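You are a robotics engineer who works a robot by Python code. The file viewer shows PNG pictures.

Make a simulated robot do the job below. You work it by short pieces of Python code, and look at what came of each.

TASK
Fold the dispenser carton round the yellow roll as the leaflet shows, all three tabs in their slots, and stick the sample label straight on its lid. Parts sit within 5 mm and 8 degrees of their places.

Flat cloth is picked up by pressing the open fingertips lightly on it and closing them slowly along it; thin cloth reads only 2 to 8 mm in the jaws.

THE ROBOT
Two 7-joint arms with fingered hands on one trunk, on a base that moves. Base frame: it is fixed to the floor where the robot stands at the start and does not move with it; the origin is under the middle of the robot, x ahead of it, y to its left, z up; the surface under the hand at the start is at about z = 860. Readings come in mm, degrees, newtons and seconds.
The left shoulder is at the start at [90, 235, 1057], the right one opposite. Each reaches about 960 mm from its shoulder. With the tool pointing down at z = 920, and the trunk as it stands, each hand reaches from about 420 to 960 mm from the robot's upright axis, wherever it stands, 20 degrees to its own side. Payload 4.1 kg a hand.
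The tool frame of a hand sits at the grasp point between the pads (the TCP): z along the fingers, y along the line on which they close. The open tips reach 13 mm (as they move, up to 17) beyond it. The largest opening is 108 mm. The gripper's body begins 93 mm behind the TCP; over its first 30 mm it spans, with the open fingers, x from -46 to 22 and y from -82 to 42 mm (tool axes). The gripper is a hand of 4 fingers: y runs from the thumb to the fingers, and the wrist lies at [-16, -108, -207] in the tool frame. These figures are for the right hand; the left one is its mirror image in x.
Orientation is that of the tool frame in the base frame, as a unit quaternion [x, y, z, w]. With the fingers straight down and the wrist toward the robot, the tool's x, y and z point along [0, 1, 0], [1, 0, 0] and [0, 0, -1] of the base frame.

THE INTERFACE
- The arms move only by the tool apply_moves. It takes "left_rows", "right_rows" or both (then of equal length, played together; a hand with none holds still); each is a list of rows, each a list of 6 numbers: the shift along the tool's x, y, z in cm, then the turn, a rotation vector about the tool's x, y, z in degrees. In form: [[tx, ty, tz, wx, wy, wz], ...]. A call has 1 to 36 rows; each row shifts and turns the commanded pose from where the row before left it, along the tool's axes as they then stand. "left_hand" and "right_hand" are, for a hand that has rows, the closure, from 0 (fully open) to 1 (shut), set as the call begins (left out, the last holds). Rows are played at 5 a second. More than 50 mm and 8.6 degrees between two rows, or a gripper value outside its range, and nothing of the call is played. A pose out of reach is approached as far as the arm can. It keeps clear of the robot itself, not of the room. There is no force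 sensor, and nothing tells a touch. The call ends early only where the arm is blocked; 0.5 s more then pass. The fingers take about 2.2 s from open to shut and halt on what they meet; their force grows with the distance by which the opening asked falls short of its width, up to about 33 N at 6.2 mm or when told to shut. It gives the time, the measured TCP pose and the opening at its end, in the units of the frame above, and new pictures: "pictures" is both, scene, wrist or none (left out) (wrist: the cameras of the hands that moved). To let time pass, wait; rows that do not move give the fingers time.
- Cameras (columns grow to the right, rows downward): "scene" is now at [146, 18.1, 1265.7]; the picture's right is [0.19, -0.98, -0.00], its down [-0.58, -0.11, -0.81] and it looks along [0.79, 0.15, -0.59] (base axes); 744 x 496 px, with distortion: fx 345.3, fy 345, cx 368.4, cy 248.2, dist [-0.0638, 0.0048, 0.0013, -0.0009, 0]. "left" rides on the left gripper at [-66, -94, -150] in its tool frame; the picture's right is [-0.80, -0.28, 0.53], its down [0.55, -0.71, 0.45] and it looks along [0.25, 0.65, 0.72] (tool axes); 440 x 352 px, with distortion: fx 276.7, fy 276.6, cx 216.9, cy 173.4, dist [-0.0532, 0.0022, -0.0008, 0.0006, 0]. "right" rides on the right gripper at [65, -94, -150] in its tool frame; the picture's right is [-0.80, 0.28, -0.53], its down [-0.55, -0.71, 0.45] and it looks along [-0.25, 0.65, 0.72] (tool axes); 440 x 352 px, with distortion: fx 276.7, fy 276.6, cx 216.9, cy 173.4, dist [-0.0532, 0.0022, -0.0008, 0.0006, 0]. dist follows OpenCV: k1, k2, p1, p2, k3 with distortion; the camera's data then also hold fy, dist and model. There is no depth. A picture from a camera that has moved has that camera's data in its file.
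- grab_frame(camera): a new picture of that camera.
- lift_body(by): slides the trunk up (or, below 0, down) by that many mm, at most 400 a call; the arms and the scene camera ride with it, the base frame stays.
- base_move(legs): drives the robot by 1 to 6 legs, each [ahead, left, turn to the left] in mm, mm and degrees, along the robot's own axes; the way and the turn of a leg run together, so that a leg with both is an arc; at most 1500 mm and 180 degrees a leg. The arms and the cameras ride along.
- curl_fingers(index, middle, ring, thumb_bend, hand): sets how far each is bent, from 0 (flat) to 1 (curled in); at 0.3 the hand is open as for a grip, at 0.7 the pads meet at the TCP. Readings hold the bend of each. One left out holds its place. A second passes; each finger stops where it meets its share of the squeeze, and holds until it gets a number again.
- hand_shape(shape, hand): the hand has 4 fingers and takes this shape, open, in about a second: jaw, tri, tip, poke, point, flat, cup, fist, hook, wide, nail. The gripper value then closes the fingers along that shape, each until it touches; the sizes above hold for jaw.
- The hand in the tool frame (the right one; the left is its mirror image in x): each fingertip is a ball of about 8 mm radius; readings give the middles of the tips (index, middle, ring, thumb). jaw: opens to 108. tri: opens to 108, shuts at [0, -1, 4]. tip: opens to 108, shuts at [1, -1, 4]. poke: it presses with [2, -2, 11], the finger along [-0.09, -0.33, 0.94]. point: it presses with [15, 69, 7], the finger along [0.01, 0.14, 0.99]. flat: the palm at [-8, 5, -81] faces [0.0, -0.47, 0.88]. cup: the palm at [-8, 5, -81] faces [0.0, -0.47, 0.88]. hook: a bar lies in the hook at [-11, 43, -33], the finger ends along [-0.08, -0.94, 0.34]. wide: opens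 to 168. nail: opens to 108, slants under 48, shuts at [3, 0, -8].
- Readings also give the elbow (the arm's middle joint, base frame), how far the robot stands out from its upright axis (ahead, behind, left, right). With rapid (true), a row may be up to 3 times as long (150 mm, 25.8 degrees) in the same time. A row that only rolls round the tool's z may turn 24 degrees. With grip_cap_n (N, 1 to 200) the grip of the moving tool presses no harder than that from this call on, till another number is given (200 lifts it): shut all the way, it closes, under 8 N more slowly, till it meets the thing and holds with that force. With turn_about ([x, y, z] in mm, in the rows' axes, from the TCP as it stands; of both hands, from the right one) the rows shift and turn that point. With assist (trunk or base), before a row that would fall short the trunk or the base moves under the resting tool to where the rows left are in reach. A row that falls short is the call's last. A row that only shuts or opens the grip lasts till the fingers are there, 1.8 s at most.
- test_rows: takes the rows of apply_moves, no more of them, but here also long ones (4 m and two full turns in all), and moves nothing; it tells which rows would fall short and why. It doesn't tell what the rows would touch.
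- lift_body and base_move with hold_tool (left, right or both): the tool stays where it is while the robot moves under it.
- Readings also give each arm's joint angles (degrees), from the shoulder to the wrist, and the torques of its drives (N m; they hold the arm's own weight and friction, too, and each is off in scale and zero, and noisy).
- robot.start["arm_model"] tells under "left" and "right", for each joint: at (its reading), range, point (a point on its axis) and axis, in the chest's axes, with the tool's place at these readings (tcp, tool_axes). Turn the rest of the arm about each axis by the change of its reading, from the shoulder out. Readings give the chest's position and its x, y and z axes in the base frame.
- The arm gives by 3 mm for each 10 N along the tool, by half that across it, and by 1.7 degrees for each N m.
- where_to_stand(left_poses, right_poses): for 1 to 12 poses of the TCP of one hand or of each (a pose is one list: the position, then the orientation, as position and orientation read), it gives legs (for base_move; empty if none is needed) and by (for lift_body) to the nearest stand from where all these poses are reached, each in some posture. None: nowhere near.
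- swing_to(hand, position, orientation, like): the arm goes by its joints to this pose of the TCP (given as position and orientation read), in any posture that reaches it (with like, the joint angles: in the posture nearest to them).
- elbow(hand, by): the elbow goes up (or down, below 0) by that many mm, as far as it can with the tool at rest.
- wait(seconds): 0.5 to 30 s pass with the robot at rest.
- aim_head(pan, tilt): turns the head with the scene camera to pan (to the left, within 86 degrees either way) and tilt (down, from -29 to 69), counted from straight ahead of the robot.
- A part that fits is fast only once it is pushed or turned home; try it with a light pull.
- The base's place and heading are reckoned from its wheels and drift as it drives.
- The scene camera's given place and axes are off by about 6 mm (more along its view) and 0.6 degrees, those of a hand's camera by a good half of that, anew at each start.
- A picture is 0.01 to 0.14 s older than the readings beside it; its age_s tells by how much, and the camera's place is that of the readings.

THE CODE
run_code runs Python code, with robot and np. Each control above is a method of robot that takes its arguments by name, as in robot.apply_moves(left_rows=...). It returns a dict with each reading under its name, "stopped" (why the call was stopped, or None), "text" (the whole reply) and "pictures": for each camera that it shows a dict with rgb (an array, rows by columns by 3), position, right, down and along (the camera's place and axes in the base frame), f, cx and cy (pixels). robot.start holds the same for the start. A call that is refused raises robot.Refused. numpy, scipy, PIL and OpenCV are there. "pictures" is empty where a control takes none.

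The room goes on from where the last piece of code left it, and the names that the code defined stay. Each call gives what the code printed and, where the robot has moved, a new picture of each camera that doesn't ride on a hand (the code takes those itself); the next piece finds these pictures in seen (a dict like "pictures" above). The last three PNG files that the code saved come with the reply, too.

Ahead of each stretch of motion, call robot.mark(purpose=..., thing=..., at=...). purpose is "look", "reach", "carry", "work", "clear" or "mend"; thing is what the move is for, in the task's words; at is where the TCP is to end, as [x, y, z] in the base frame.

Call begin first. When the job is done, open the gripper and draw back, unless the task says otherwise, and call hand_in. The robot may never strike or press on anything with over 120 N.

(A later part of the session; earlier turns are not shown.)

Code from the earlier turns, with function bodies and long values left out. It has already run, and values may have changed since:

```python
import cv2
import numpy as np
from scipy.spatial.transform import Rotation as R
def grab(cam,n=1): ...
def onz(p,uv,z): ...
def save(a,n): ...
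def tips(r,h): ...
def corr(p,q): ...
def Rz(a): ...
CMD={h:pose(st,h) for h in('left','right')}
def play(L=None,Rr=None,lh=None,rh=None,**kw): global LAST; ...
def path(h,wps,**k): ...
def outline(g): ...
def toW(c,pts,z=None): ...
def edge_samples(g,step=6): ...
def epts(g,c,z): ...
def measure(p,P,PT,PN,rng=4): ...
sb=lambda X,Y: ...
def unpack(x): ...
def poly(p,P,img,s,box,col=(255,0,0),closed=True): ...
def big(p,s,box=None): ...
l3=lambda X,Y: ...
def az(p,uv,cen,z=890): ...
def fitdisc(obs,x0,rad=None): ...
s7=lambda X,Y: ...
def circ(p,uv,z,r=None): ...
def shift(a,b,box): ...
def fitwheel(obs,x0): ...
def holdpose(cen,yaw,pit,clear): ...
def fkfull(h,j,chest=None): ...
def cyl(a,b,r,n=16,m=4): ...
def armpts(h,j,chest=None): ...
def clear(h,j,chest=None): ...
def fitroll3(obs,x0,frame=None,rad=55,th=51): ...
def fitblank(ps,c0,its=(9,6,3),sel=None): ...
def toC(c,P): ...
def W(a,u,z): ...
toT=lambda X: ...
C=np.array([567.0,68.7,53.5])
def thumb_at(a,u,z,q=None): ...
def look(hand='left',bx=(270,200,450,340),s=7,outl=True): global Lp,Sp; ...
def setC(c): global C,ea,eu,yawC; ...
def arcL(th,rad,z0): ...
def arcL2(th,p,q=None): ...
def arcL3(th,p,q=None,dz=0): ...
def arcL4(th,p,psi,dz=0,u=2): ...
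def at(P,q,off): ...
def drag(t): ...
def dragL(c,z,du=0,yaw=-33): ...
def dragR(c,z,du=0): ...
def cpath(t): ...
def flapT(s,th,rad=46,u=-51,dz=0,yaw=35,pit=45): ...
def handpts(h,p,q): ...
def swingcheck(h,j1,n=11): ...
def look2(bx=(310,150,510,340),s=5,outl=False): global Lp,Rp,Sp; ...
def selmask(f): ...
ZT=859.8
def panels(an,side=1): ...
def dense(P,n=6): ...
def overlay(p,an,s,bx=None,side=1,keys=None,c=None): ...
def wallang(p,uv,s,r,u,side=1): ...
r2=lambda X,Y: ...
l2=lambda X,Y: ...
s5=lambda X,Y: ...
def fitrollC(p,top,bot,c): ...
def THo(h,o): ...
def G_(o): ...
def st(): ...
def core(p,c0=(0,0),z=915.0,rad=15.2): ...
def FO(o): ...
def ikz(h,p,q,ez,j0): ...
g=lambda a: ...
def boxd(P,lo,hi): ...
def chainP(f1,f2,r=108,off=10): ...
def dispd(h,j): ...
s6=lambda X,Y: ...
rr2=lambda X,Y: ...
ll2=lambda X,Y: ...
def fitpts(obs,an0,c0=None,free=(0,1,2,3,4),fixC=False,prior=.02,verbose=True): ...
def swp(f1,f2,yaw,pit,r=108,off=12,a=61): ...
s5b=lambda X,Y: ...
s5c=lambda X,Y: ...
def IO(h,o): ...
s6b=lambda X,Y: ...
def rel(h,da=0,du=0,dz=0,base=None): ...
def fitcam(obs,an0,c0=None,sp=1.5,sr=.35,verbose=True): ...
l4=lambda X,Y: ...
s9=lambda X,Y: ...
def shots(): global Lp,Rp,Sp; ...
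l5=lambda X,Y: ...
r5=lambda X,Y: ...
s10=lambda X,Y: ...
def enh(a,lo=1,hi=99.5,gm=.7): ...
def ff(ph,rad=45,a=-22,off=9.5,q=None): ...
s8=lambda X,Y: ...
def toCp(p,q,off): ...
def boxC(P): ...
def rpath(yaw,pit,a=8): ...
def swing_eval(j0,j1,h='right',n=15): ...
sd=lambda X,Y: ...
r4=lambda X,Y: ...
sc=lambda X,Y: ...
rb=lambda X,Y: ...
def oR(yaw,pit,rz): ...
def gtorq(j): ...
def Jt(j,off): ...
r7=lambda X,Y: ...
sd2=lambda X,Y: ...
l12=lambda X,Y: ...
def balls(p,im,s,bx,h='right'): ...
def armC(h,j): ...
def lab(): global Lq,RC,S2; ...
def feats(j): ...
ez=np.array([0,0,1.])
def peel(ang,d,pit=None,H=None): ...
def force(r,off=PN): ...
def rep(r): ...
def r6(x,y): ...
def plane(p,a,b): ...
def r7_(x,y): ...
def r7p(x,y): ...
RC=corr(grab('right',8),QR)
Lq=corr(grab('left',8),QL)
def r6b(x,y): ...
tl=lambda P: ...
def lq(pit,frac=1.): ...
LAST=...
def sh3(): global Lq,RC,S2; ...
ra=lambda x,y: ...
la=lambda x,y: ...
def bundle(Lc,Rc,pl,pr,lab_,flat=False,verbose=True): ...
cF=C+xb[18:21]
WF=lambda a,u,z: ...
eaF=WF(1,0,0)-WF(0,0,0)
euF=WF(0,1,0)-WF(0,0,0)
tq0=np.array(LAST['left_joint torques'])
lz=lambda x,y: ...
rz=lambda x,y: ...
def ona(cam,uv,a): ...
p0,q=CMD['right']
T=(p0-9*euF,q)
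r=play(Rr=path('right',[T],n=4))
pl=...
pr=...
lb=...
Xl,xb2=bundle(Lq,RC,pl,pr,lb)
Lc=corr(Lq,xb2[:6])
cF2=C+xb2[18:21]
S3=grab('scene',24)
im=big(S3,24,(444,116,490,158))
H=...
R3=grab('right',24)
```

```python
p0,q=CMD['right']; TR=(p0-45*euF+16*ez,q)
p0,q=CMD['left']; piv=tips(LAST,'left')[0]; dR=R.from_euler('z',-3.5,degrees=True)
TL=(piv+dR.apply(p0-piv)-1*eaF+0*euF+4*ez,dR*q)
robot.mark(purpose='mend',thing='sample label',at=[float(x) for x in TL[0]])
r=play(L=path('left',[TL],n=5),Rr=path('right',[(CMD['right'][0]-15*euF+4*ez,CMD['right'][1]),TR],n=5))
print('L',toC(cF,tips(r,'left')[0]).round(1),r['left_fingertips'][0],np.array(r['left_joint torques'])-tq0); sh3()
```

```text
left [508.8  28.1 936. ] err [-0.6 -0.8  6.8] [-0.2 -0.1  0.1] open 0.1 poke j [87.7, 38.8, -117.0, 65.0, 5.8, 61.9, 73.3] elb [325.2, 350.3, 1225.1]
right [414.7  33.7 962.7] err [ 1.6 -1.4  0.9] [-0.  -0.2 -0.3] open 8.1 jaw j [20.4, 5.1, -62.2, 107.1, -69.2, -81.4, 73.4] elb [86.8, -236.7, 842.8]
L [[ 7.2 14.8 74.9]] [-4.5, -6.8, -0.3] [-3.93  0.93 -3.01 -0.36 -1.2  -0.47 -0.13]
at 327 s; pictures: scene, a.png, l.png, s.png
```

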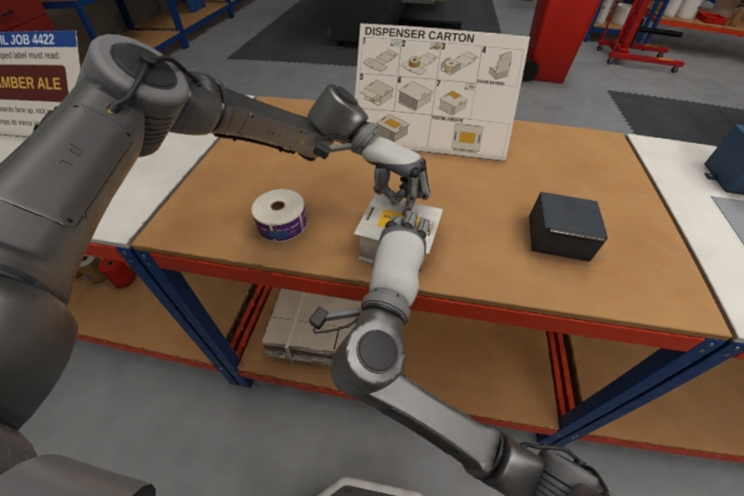

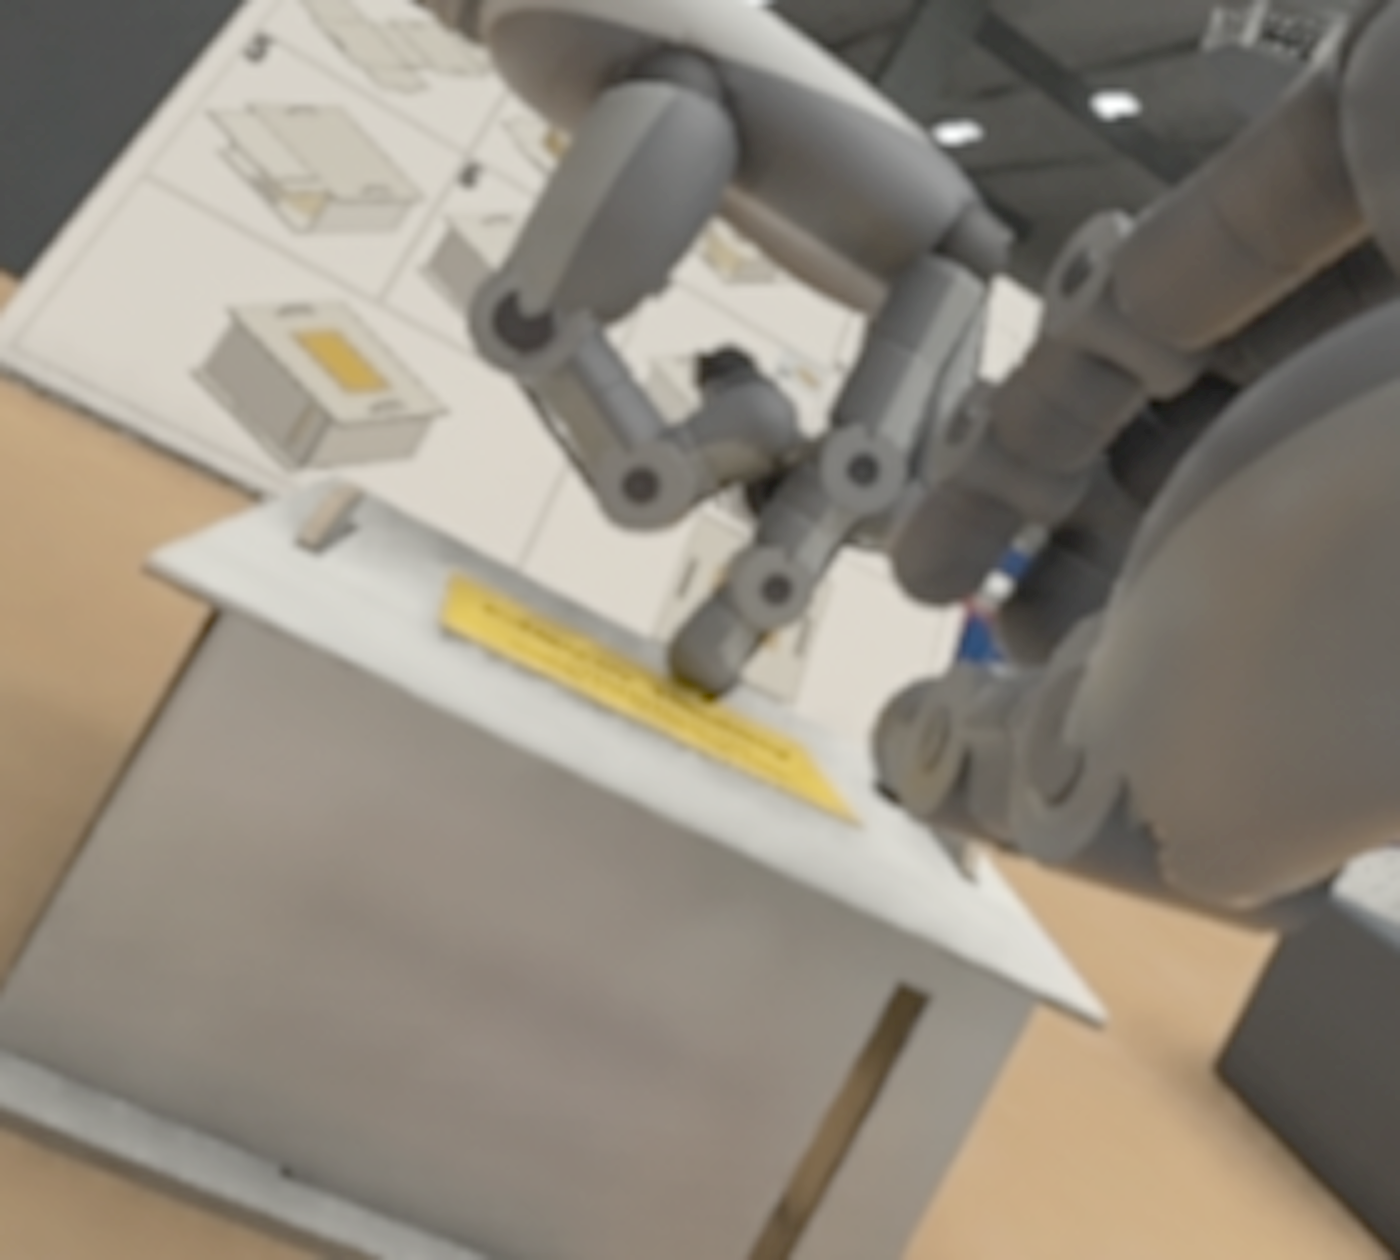

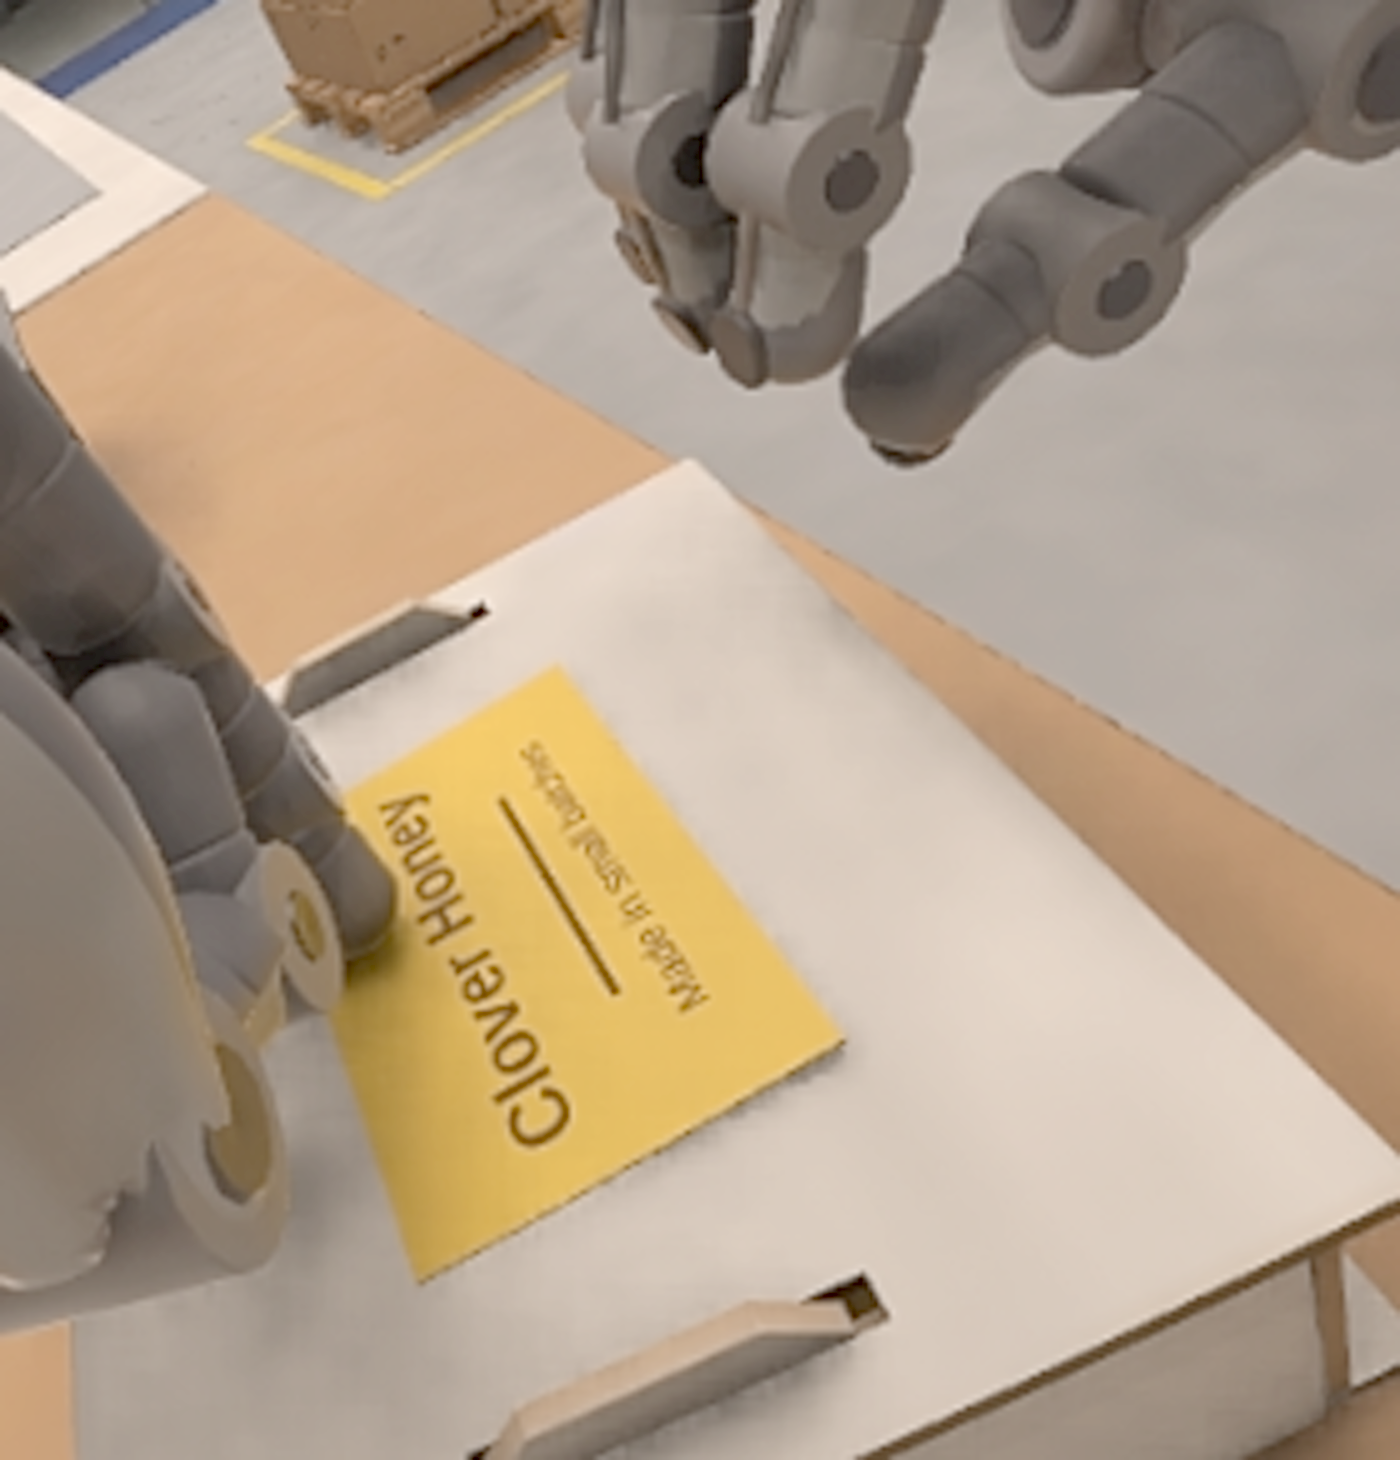

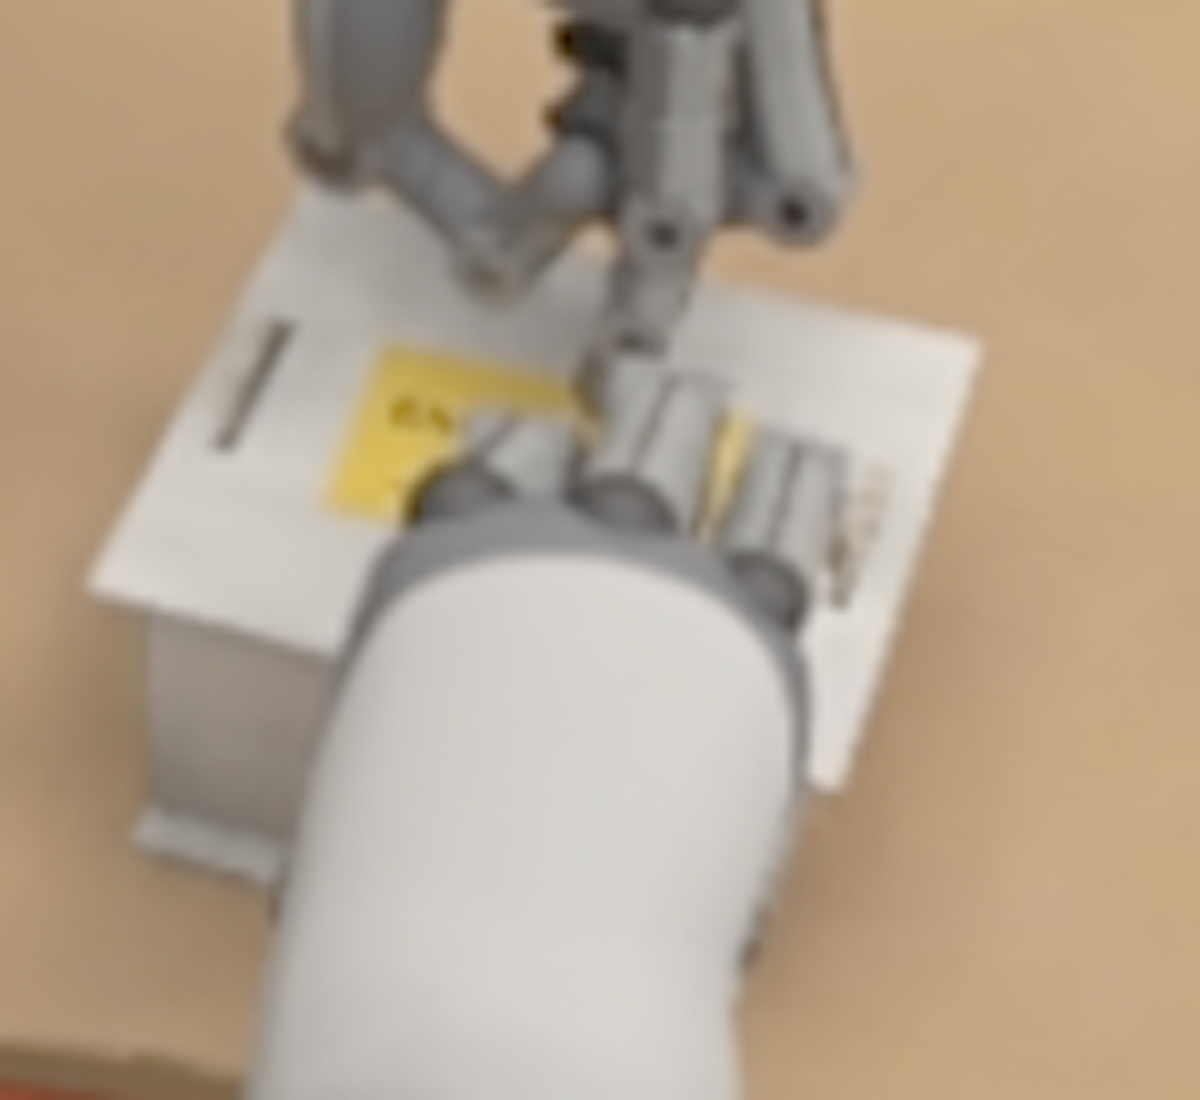

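```python
pl=[(la(70,1325),None,'B'),(la(76,1455),None,'B'),(la(1400,1157),None,'F'),(la(690,457),'R','F'),(la(1400,1197),'L',None),(la(860,1457),'L',None),(la(265,683),'R',None),(la(866,1272),'Li','sF'),(la(890,1317),'Lo','sF'),(la(292,722),'Ri','sB'),(la(490,612),'Ri','sF'),(la(484,602),'Ro','sF')]
pr=[(ra(145,558),'L','F'),(ra(1110,1018),'R','F'),(ra(293,541),'Lo','sF'),(ra(318,553),'Li','sF'),(ra(359,525),'Li','sB'),(ra(978,884),'Ro','sF'),(ra(265,495),'L',None),(ra(520,566),None,'B')]
lb={'FL':(la(848,1041),ra(438,625)),'BL':(la(420,1284),ra(453,571)),'Bmid':(la(330,1020),None),'FR':(la(559,663),ra(865,826)),'Redge':(la(345,790),None)}
Xl,xb2=bundle(Lq,RC,pl,pr,lb)
Lc=corr(Lq,xb2[:6]); cF2=C+xb2[18:21]
for k in ('FL','BL','FR'): print(k,toC(cF2,onz(Lc,lb[k][0],ZT+64.5)).round(1))
print('centre',((Xl['BL']+Xl['FR'])/2).round(1),'yaw',np.degrees(np.arctan2(*(Xl['FR']-Xl['FL'])[1::-1])).round(1))
```

```text
cams [-1.  -0.3  1.3 -0.4  0.1 -0.3 -0.7 -1.   0.  -0.5 -0.2  0.1] dims [72.4 61.9 58.9 63.1 18.4 -1.3] dC [-1.4  0.8  0.5] rms 0.53
FL [-38.  -29.6  65. ] +- [0.4 0.4 0.4]
BL [-40.7  20.5  63.7] +- [0.5 0.4 0.5]
Bmid [-3.5 22.8 64.5] +- [1.1 0.5 1. ]
FR [ 37.7 -24.9  65.5] +- [0.5 0.5 0.4]
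Redge [35.9 11.9 64.5] +- [1.4 0.5 1. ]
FL [[-37.7 -29.6  64.5]]
BL [[-41.4  20.3  64.5]]
FR [[ 38.9 -24.9  64.5]]
centre [-1.5 -2.2 64.6] yaw 3.6
at 327 s; pictures: none, as the robot has not moved
```

```python
p0,q=CMD['left']; qL=q
IT=np.array([-1.9,1.8,3.5]); offL=np.array([0,-1.,1.5])
LC=np.array([-1.5,-2.2]); ly=np.radians(3.6)
def cell(i,j,z):
    a,u=i*26.5,j*17.5
    return at(toW(cF2,[(LC[0]+a*np.cos(ly)-u*np.sin(ly),LC[1]+a*np.sin(ly)+u*np.cos(ly),z)])[0]-offL,qL,IT)
wl=[(p0-3*eaF+7*ez,q),(p0-6*eaF-3*euF+15*ez,q),cell(0,0,80)]
robot.mark(purpose='work',thing='sample label',at=[float(x) for x in wl[-1][0]])
r=play(L=path('left',wl,n=8))
print('L',toC(cF2,tips(r,'left')[0]).round(1),r['left_fingertips'][0],np.array(r['left_joint torques'])-tq0); sh3()
```

```text
left [493.8  49.7 944. ] err [-0.4 -0.5  3.4] [-0.2 -0.   0.1] open 0.1 poke j [88.3, 43.5, -116.7, 70.9, 4.0, 60.2, 73.3] elb [314.9, 377.9, 1238.9]
L [[-2.1 -3.1 82.3]] [-2.4, 1.8, 3.1] [-0.88 -0.23  0.2  -0.24  0.05  0.12 -0.02]
at 329 s; pictures: scene, a.png, l.png, s.png
```

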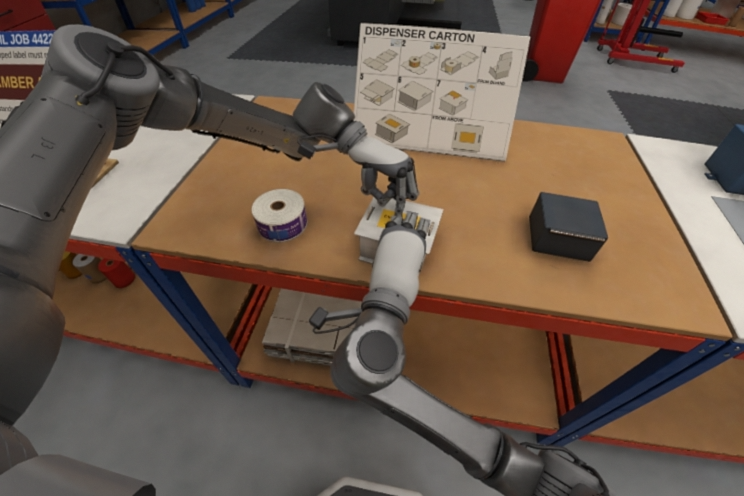

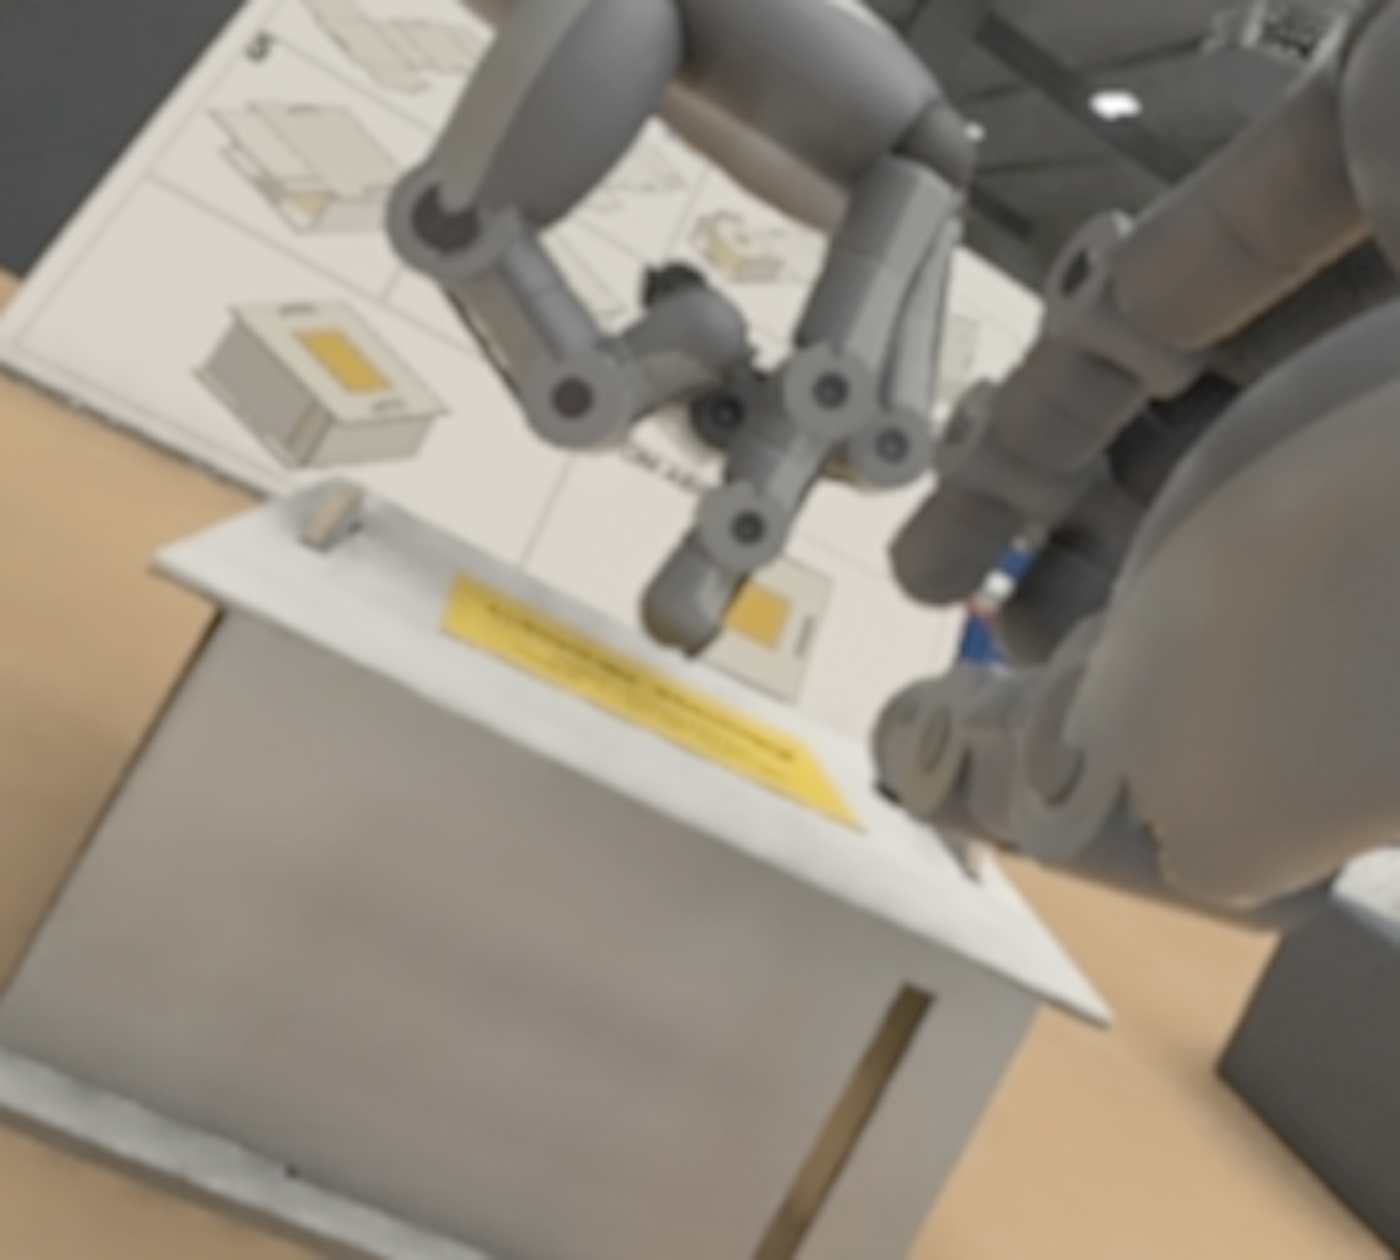

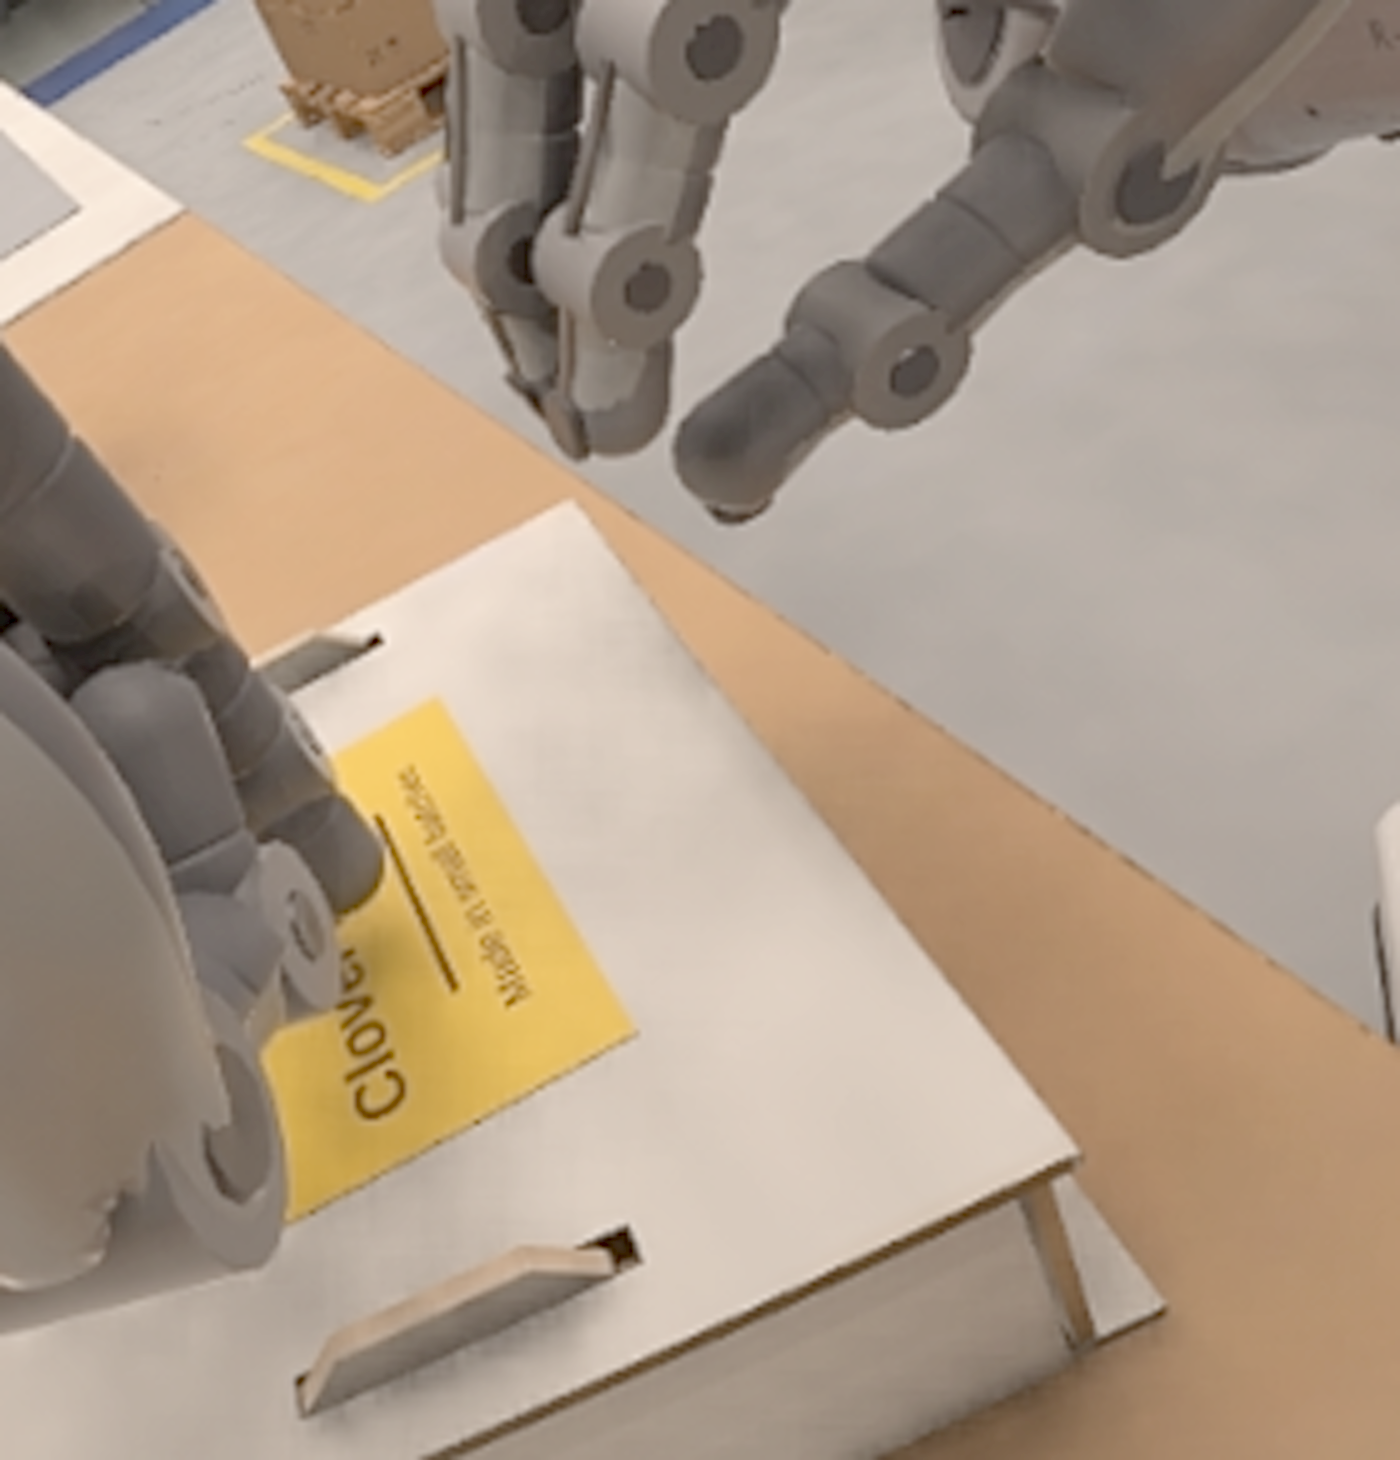

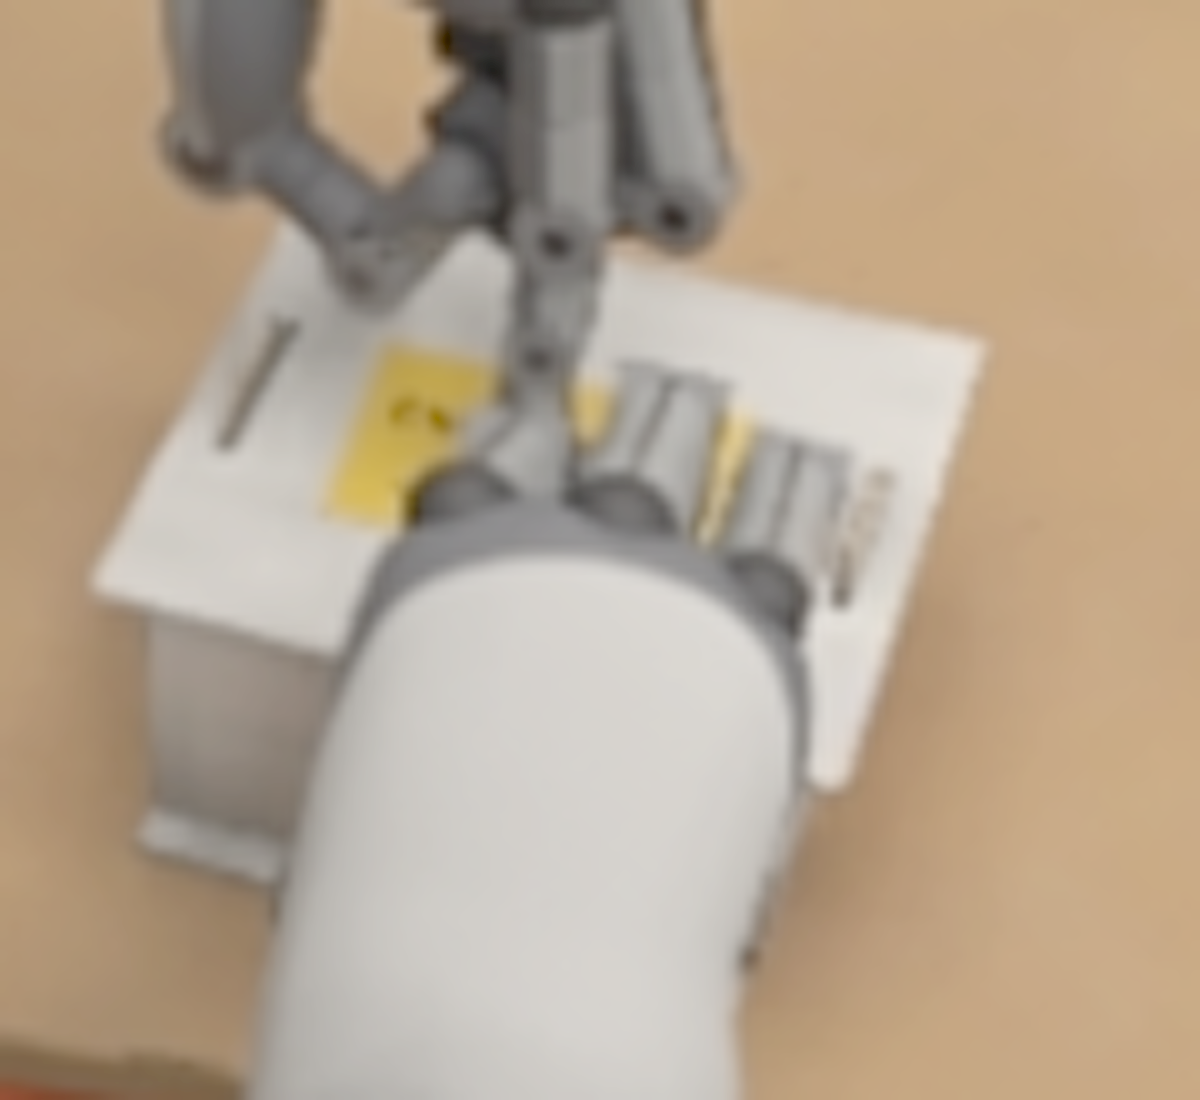

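```python
T=cell(0,0,65.5)
robot.mark(purpose='work',thing='sample label',at=[float(x) for x in T[0]])
r=play(L=[cell(0,0,73),cell(0,0,68),T,T])
print('L',toC(cF2,tips(r,'left')[0]).round(1),r['left_fingertips'][0],np.array(r['left_joint torques'])-tq0); sh3()
```

```text
left [491.8  51.6 934.5] err [-2.4  1.4  8.4] [-0.3 -0.   0. ] open 0.1 poke j [88.2, 42.9, -118.2, 70.5, 5.8, 60.3, 71.5] elb [315.0, 371.6, 1236.2]
L [[-4.1 -5.5 72.7]] [-2.5, 1.4, 3.1] [-6.1  -2.32 -3.25 -0.56 -1.23 -1.5  -0.3 ]
at 330 s; pictures: scene, a.png, l.png, s.png
```

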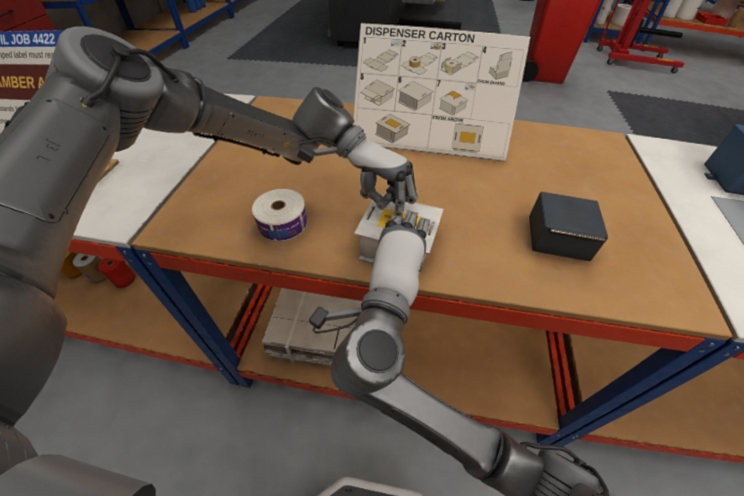

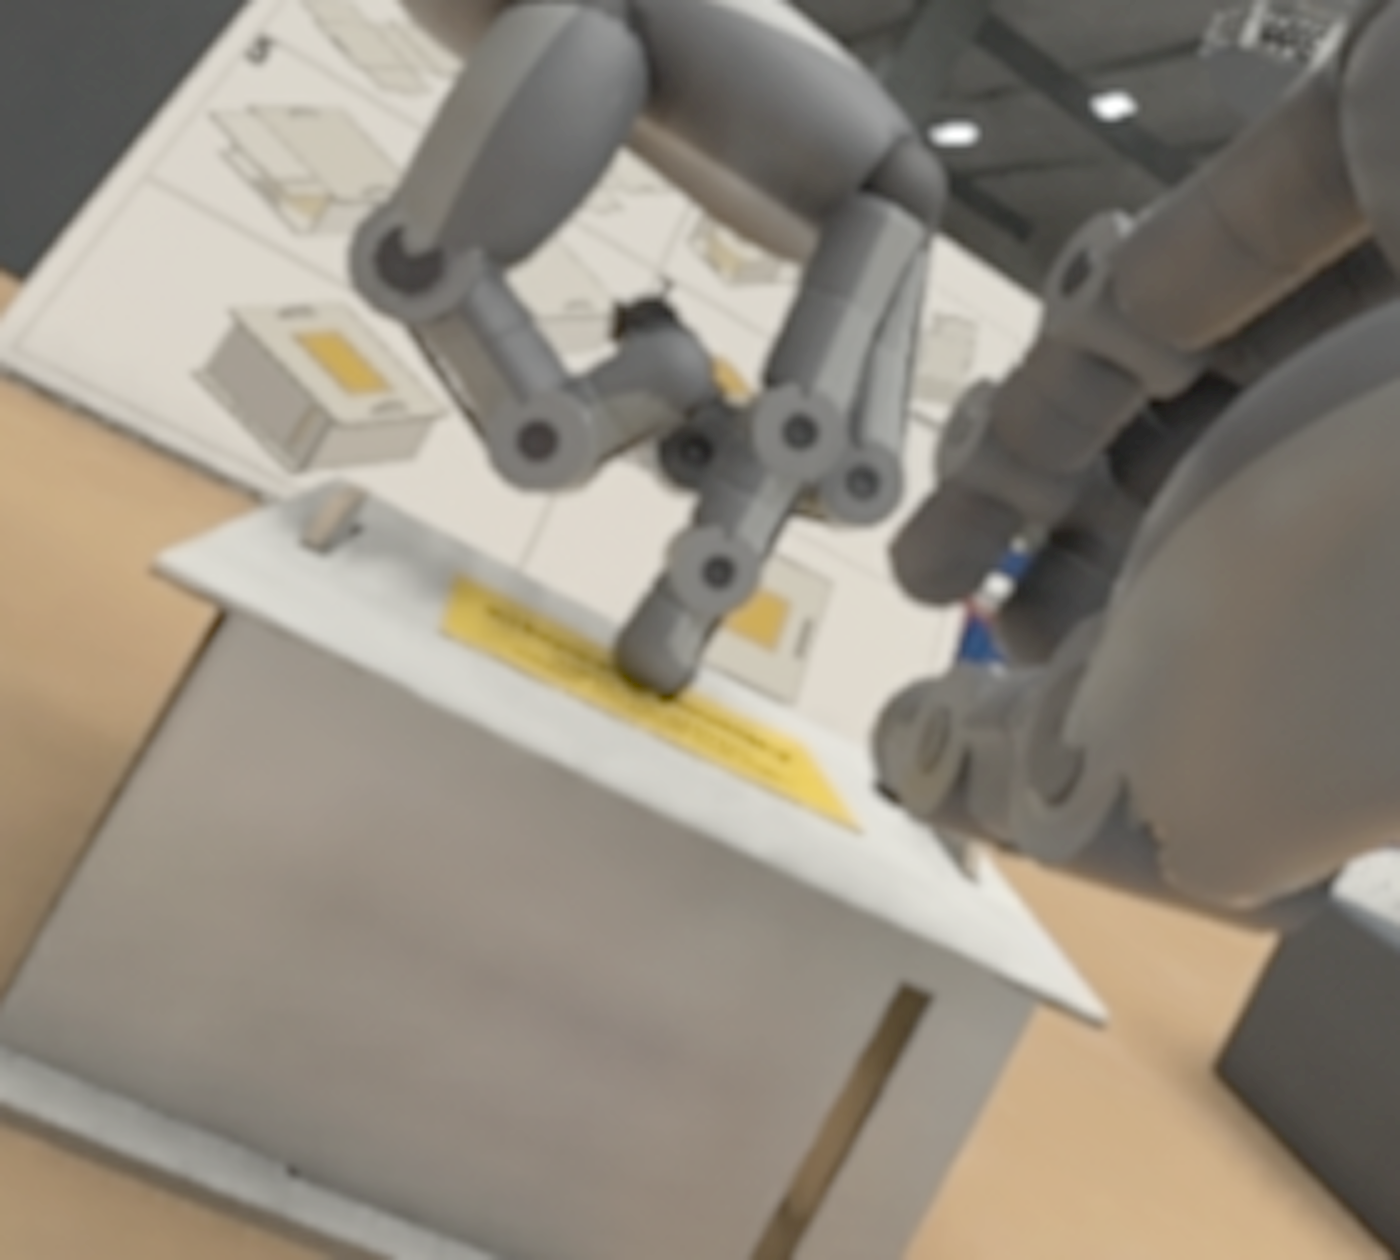

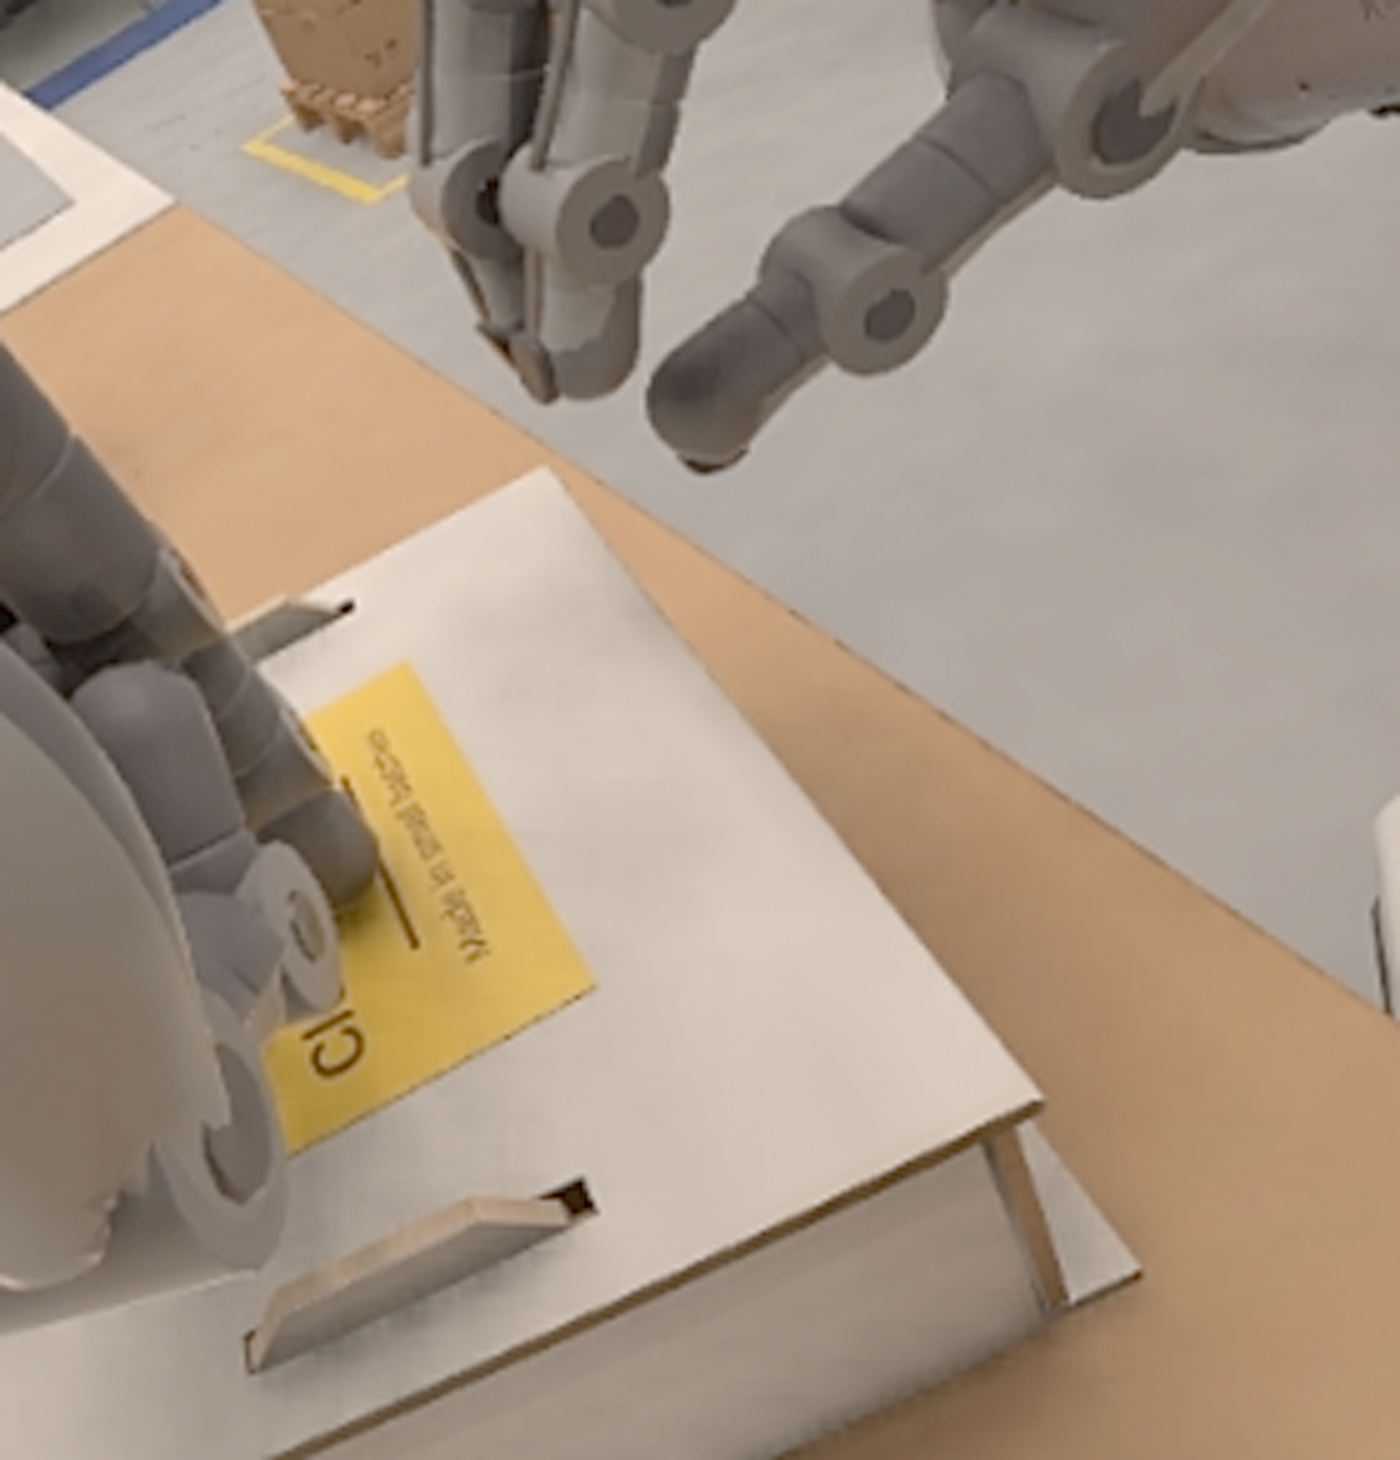

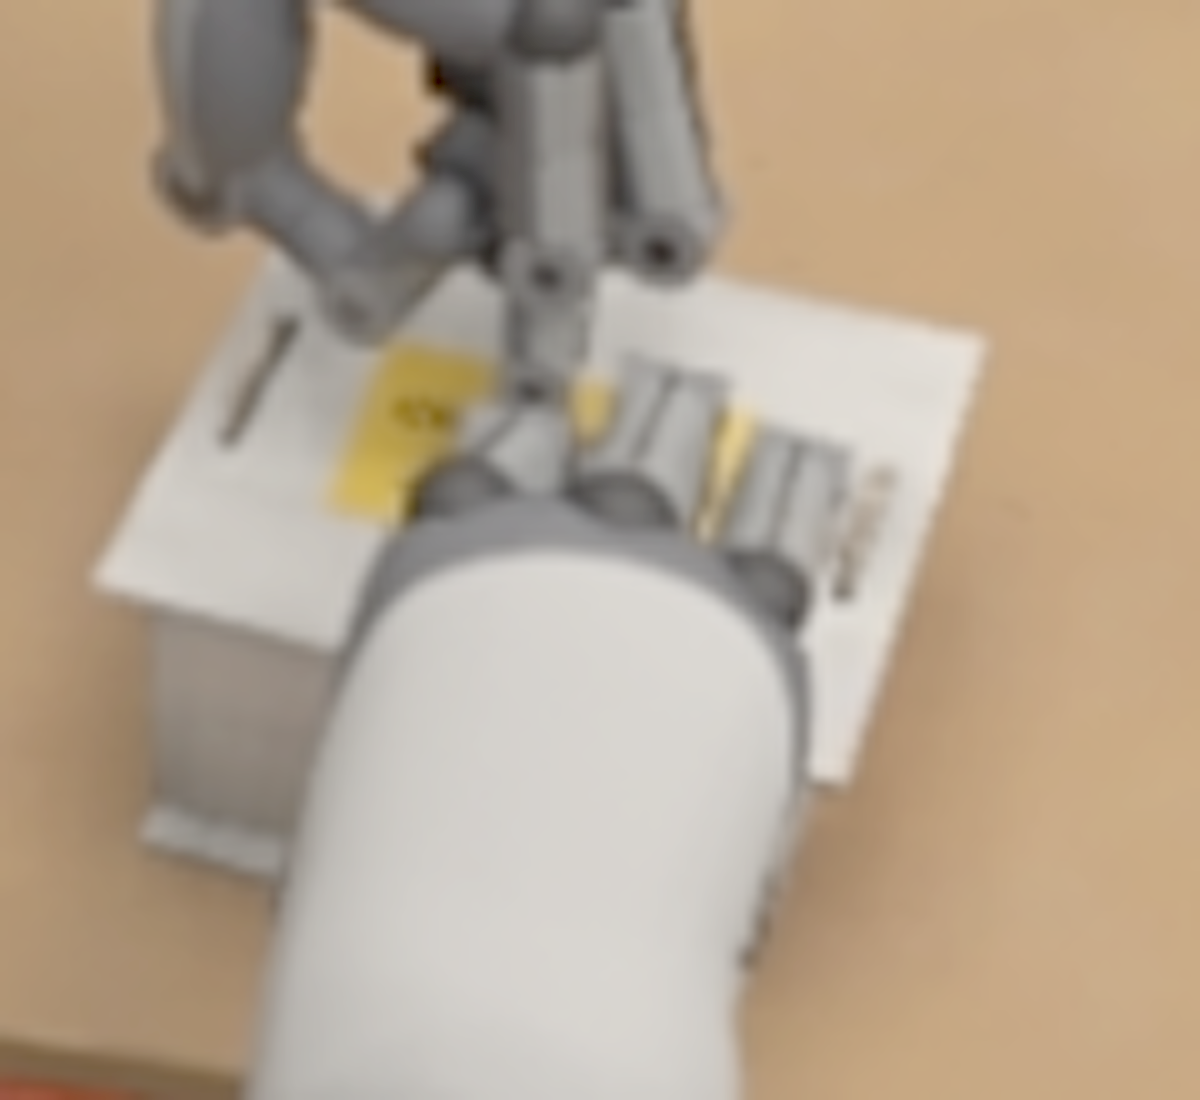

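```python
cur=cell(0,0,78)
LC=np.array([-1.5+2.2,-2.2+2.6])
seq=[cell(0,0,72),cell(0,0,78)]; seq[0]=(cur[0]-6*ez,cur[1]); seq[1]=cur
order=[(0,-1),(1,-1),(1,0),(1,1),(0,1),(-1,1),(-1,0),(-1,-1)]
robot.mark(purpose='work',thing='sample label',at=[float(x) for x in cell(-1,-1,65.5)[0]])
def dabs(cells,first):
    s=list(first)
    for k,(i,j) in enumerate(cells):
        s+=[cell(i,j,79),cell(i,j,73),cell(i,j,66),cell(i,j,65.5),cell(i,j,65.5)]
        if k<len(cells)-1: s+=[cell(i,j,73),cell(i,j,79)]
    return s
r=play(L=dabs(order[:4],seq))
print('L',toC(cF2,tips(r,'left')[0]).round(1),r['left_fingertips'][0],np.array(r['left_joint torques'])-tq0)
Lm=grab('left',4)
if not r['stopped']:
    r=play(L=dabs(order[4:],[cell(1,1,73),cell(1,1,79)]))
    print('L',toC(cF2,tips(r,'left')[0]).round(1),r['left_fingertips'][0],np.array(r['left_joint torques'])-tq0)
sh3(); save(g(big(Lm,5,(160,60,440,352))),'s.png')
```

```text
left [511.5  20.6 934. ] err [0.  1.  7.9] [-0.4 -0.   0. ] open 0.1 poke j [88.2, 37.3, -118.2, 63.9, 7.6, 62.0, 72.9] elb [331.7, 341.6, 1226.5]
L [[22.8 18.6 72.6]] [-2.8, 0.8, 2.5] [-6.25 -2.4  -4.76  0.01 -1.81 -1.56 -0.32]
left [478.8  75.  935.4] err [-2.6 -0.6  9.3] [-0.3 -0.   0.1] open 0.1 poke j [87.2, 46.7, -117.3, 74.1, 3.4, 59.7, 71.0] elb [305.3, 397.6, 1238.2]
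L [[-26. -22.  74.]] [-2.8, 0.8, 2.5] [-7.81 -1.88 -3.95  0.44 -1.79 -1.31 -0.3 ]
at 342 s; pictures: scene, a.png, l.png, s.png
```

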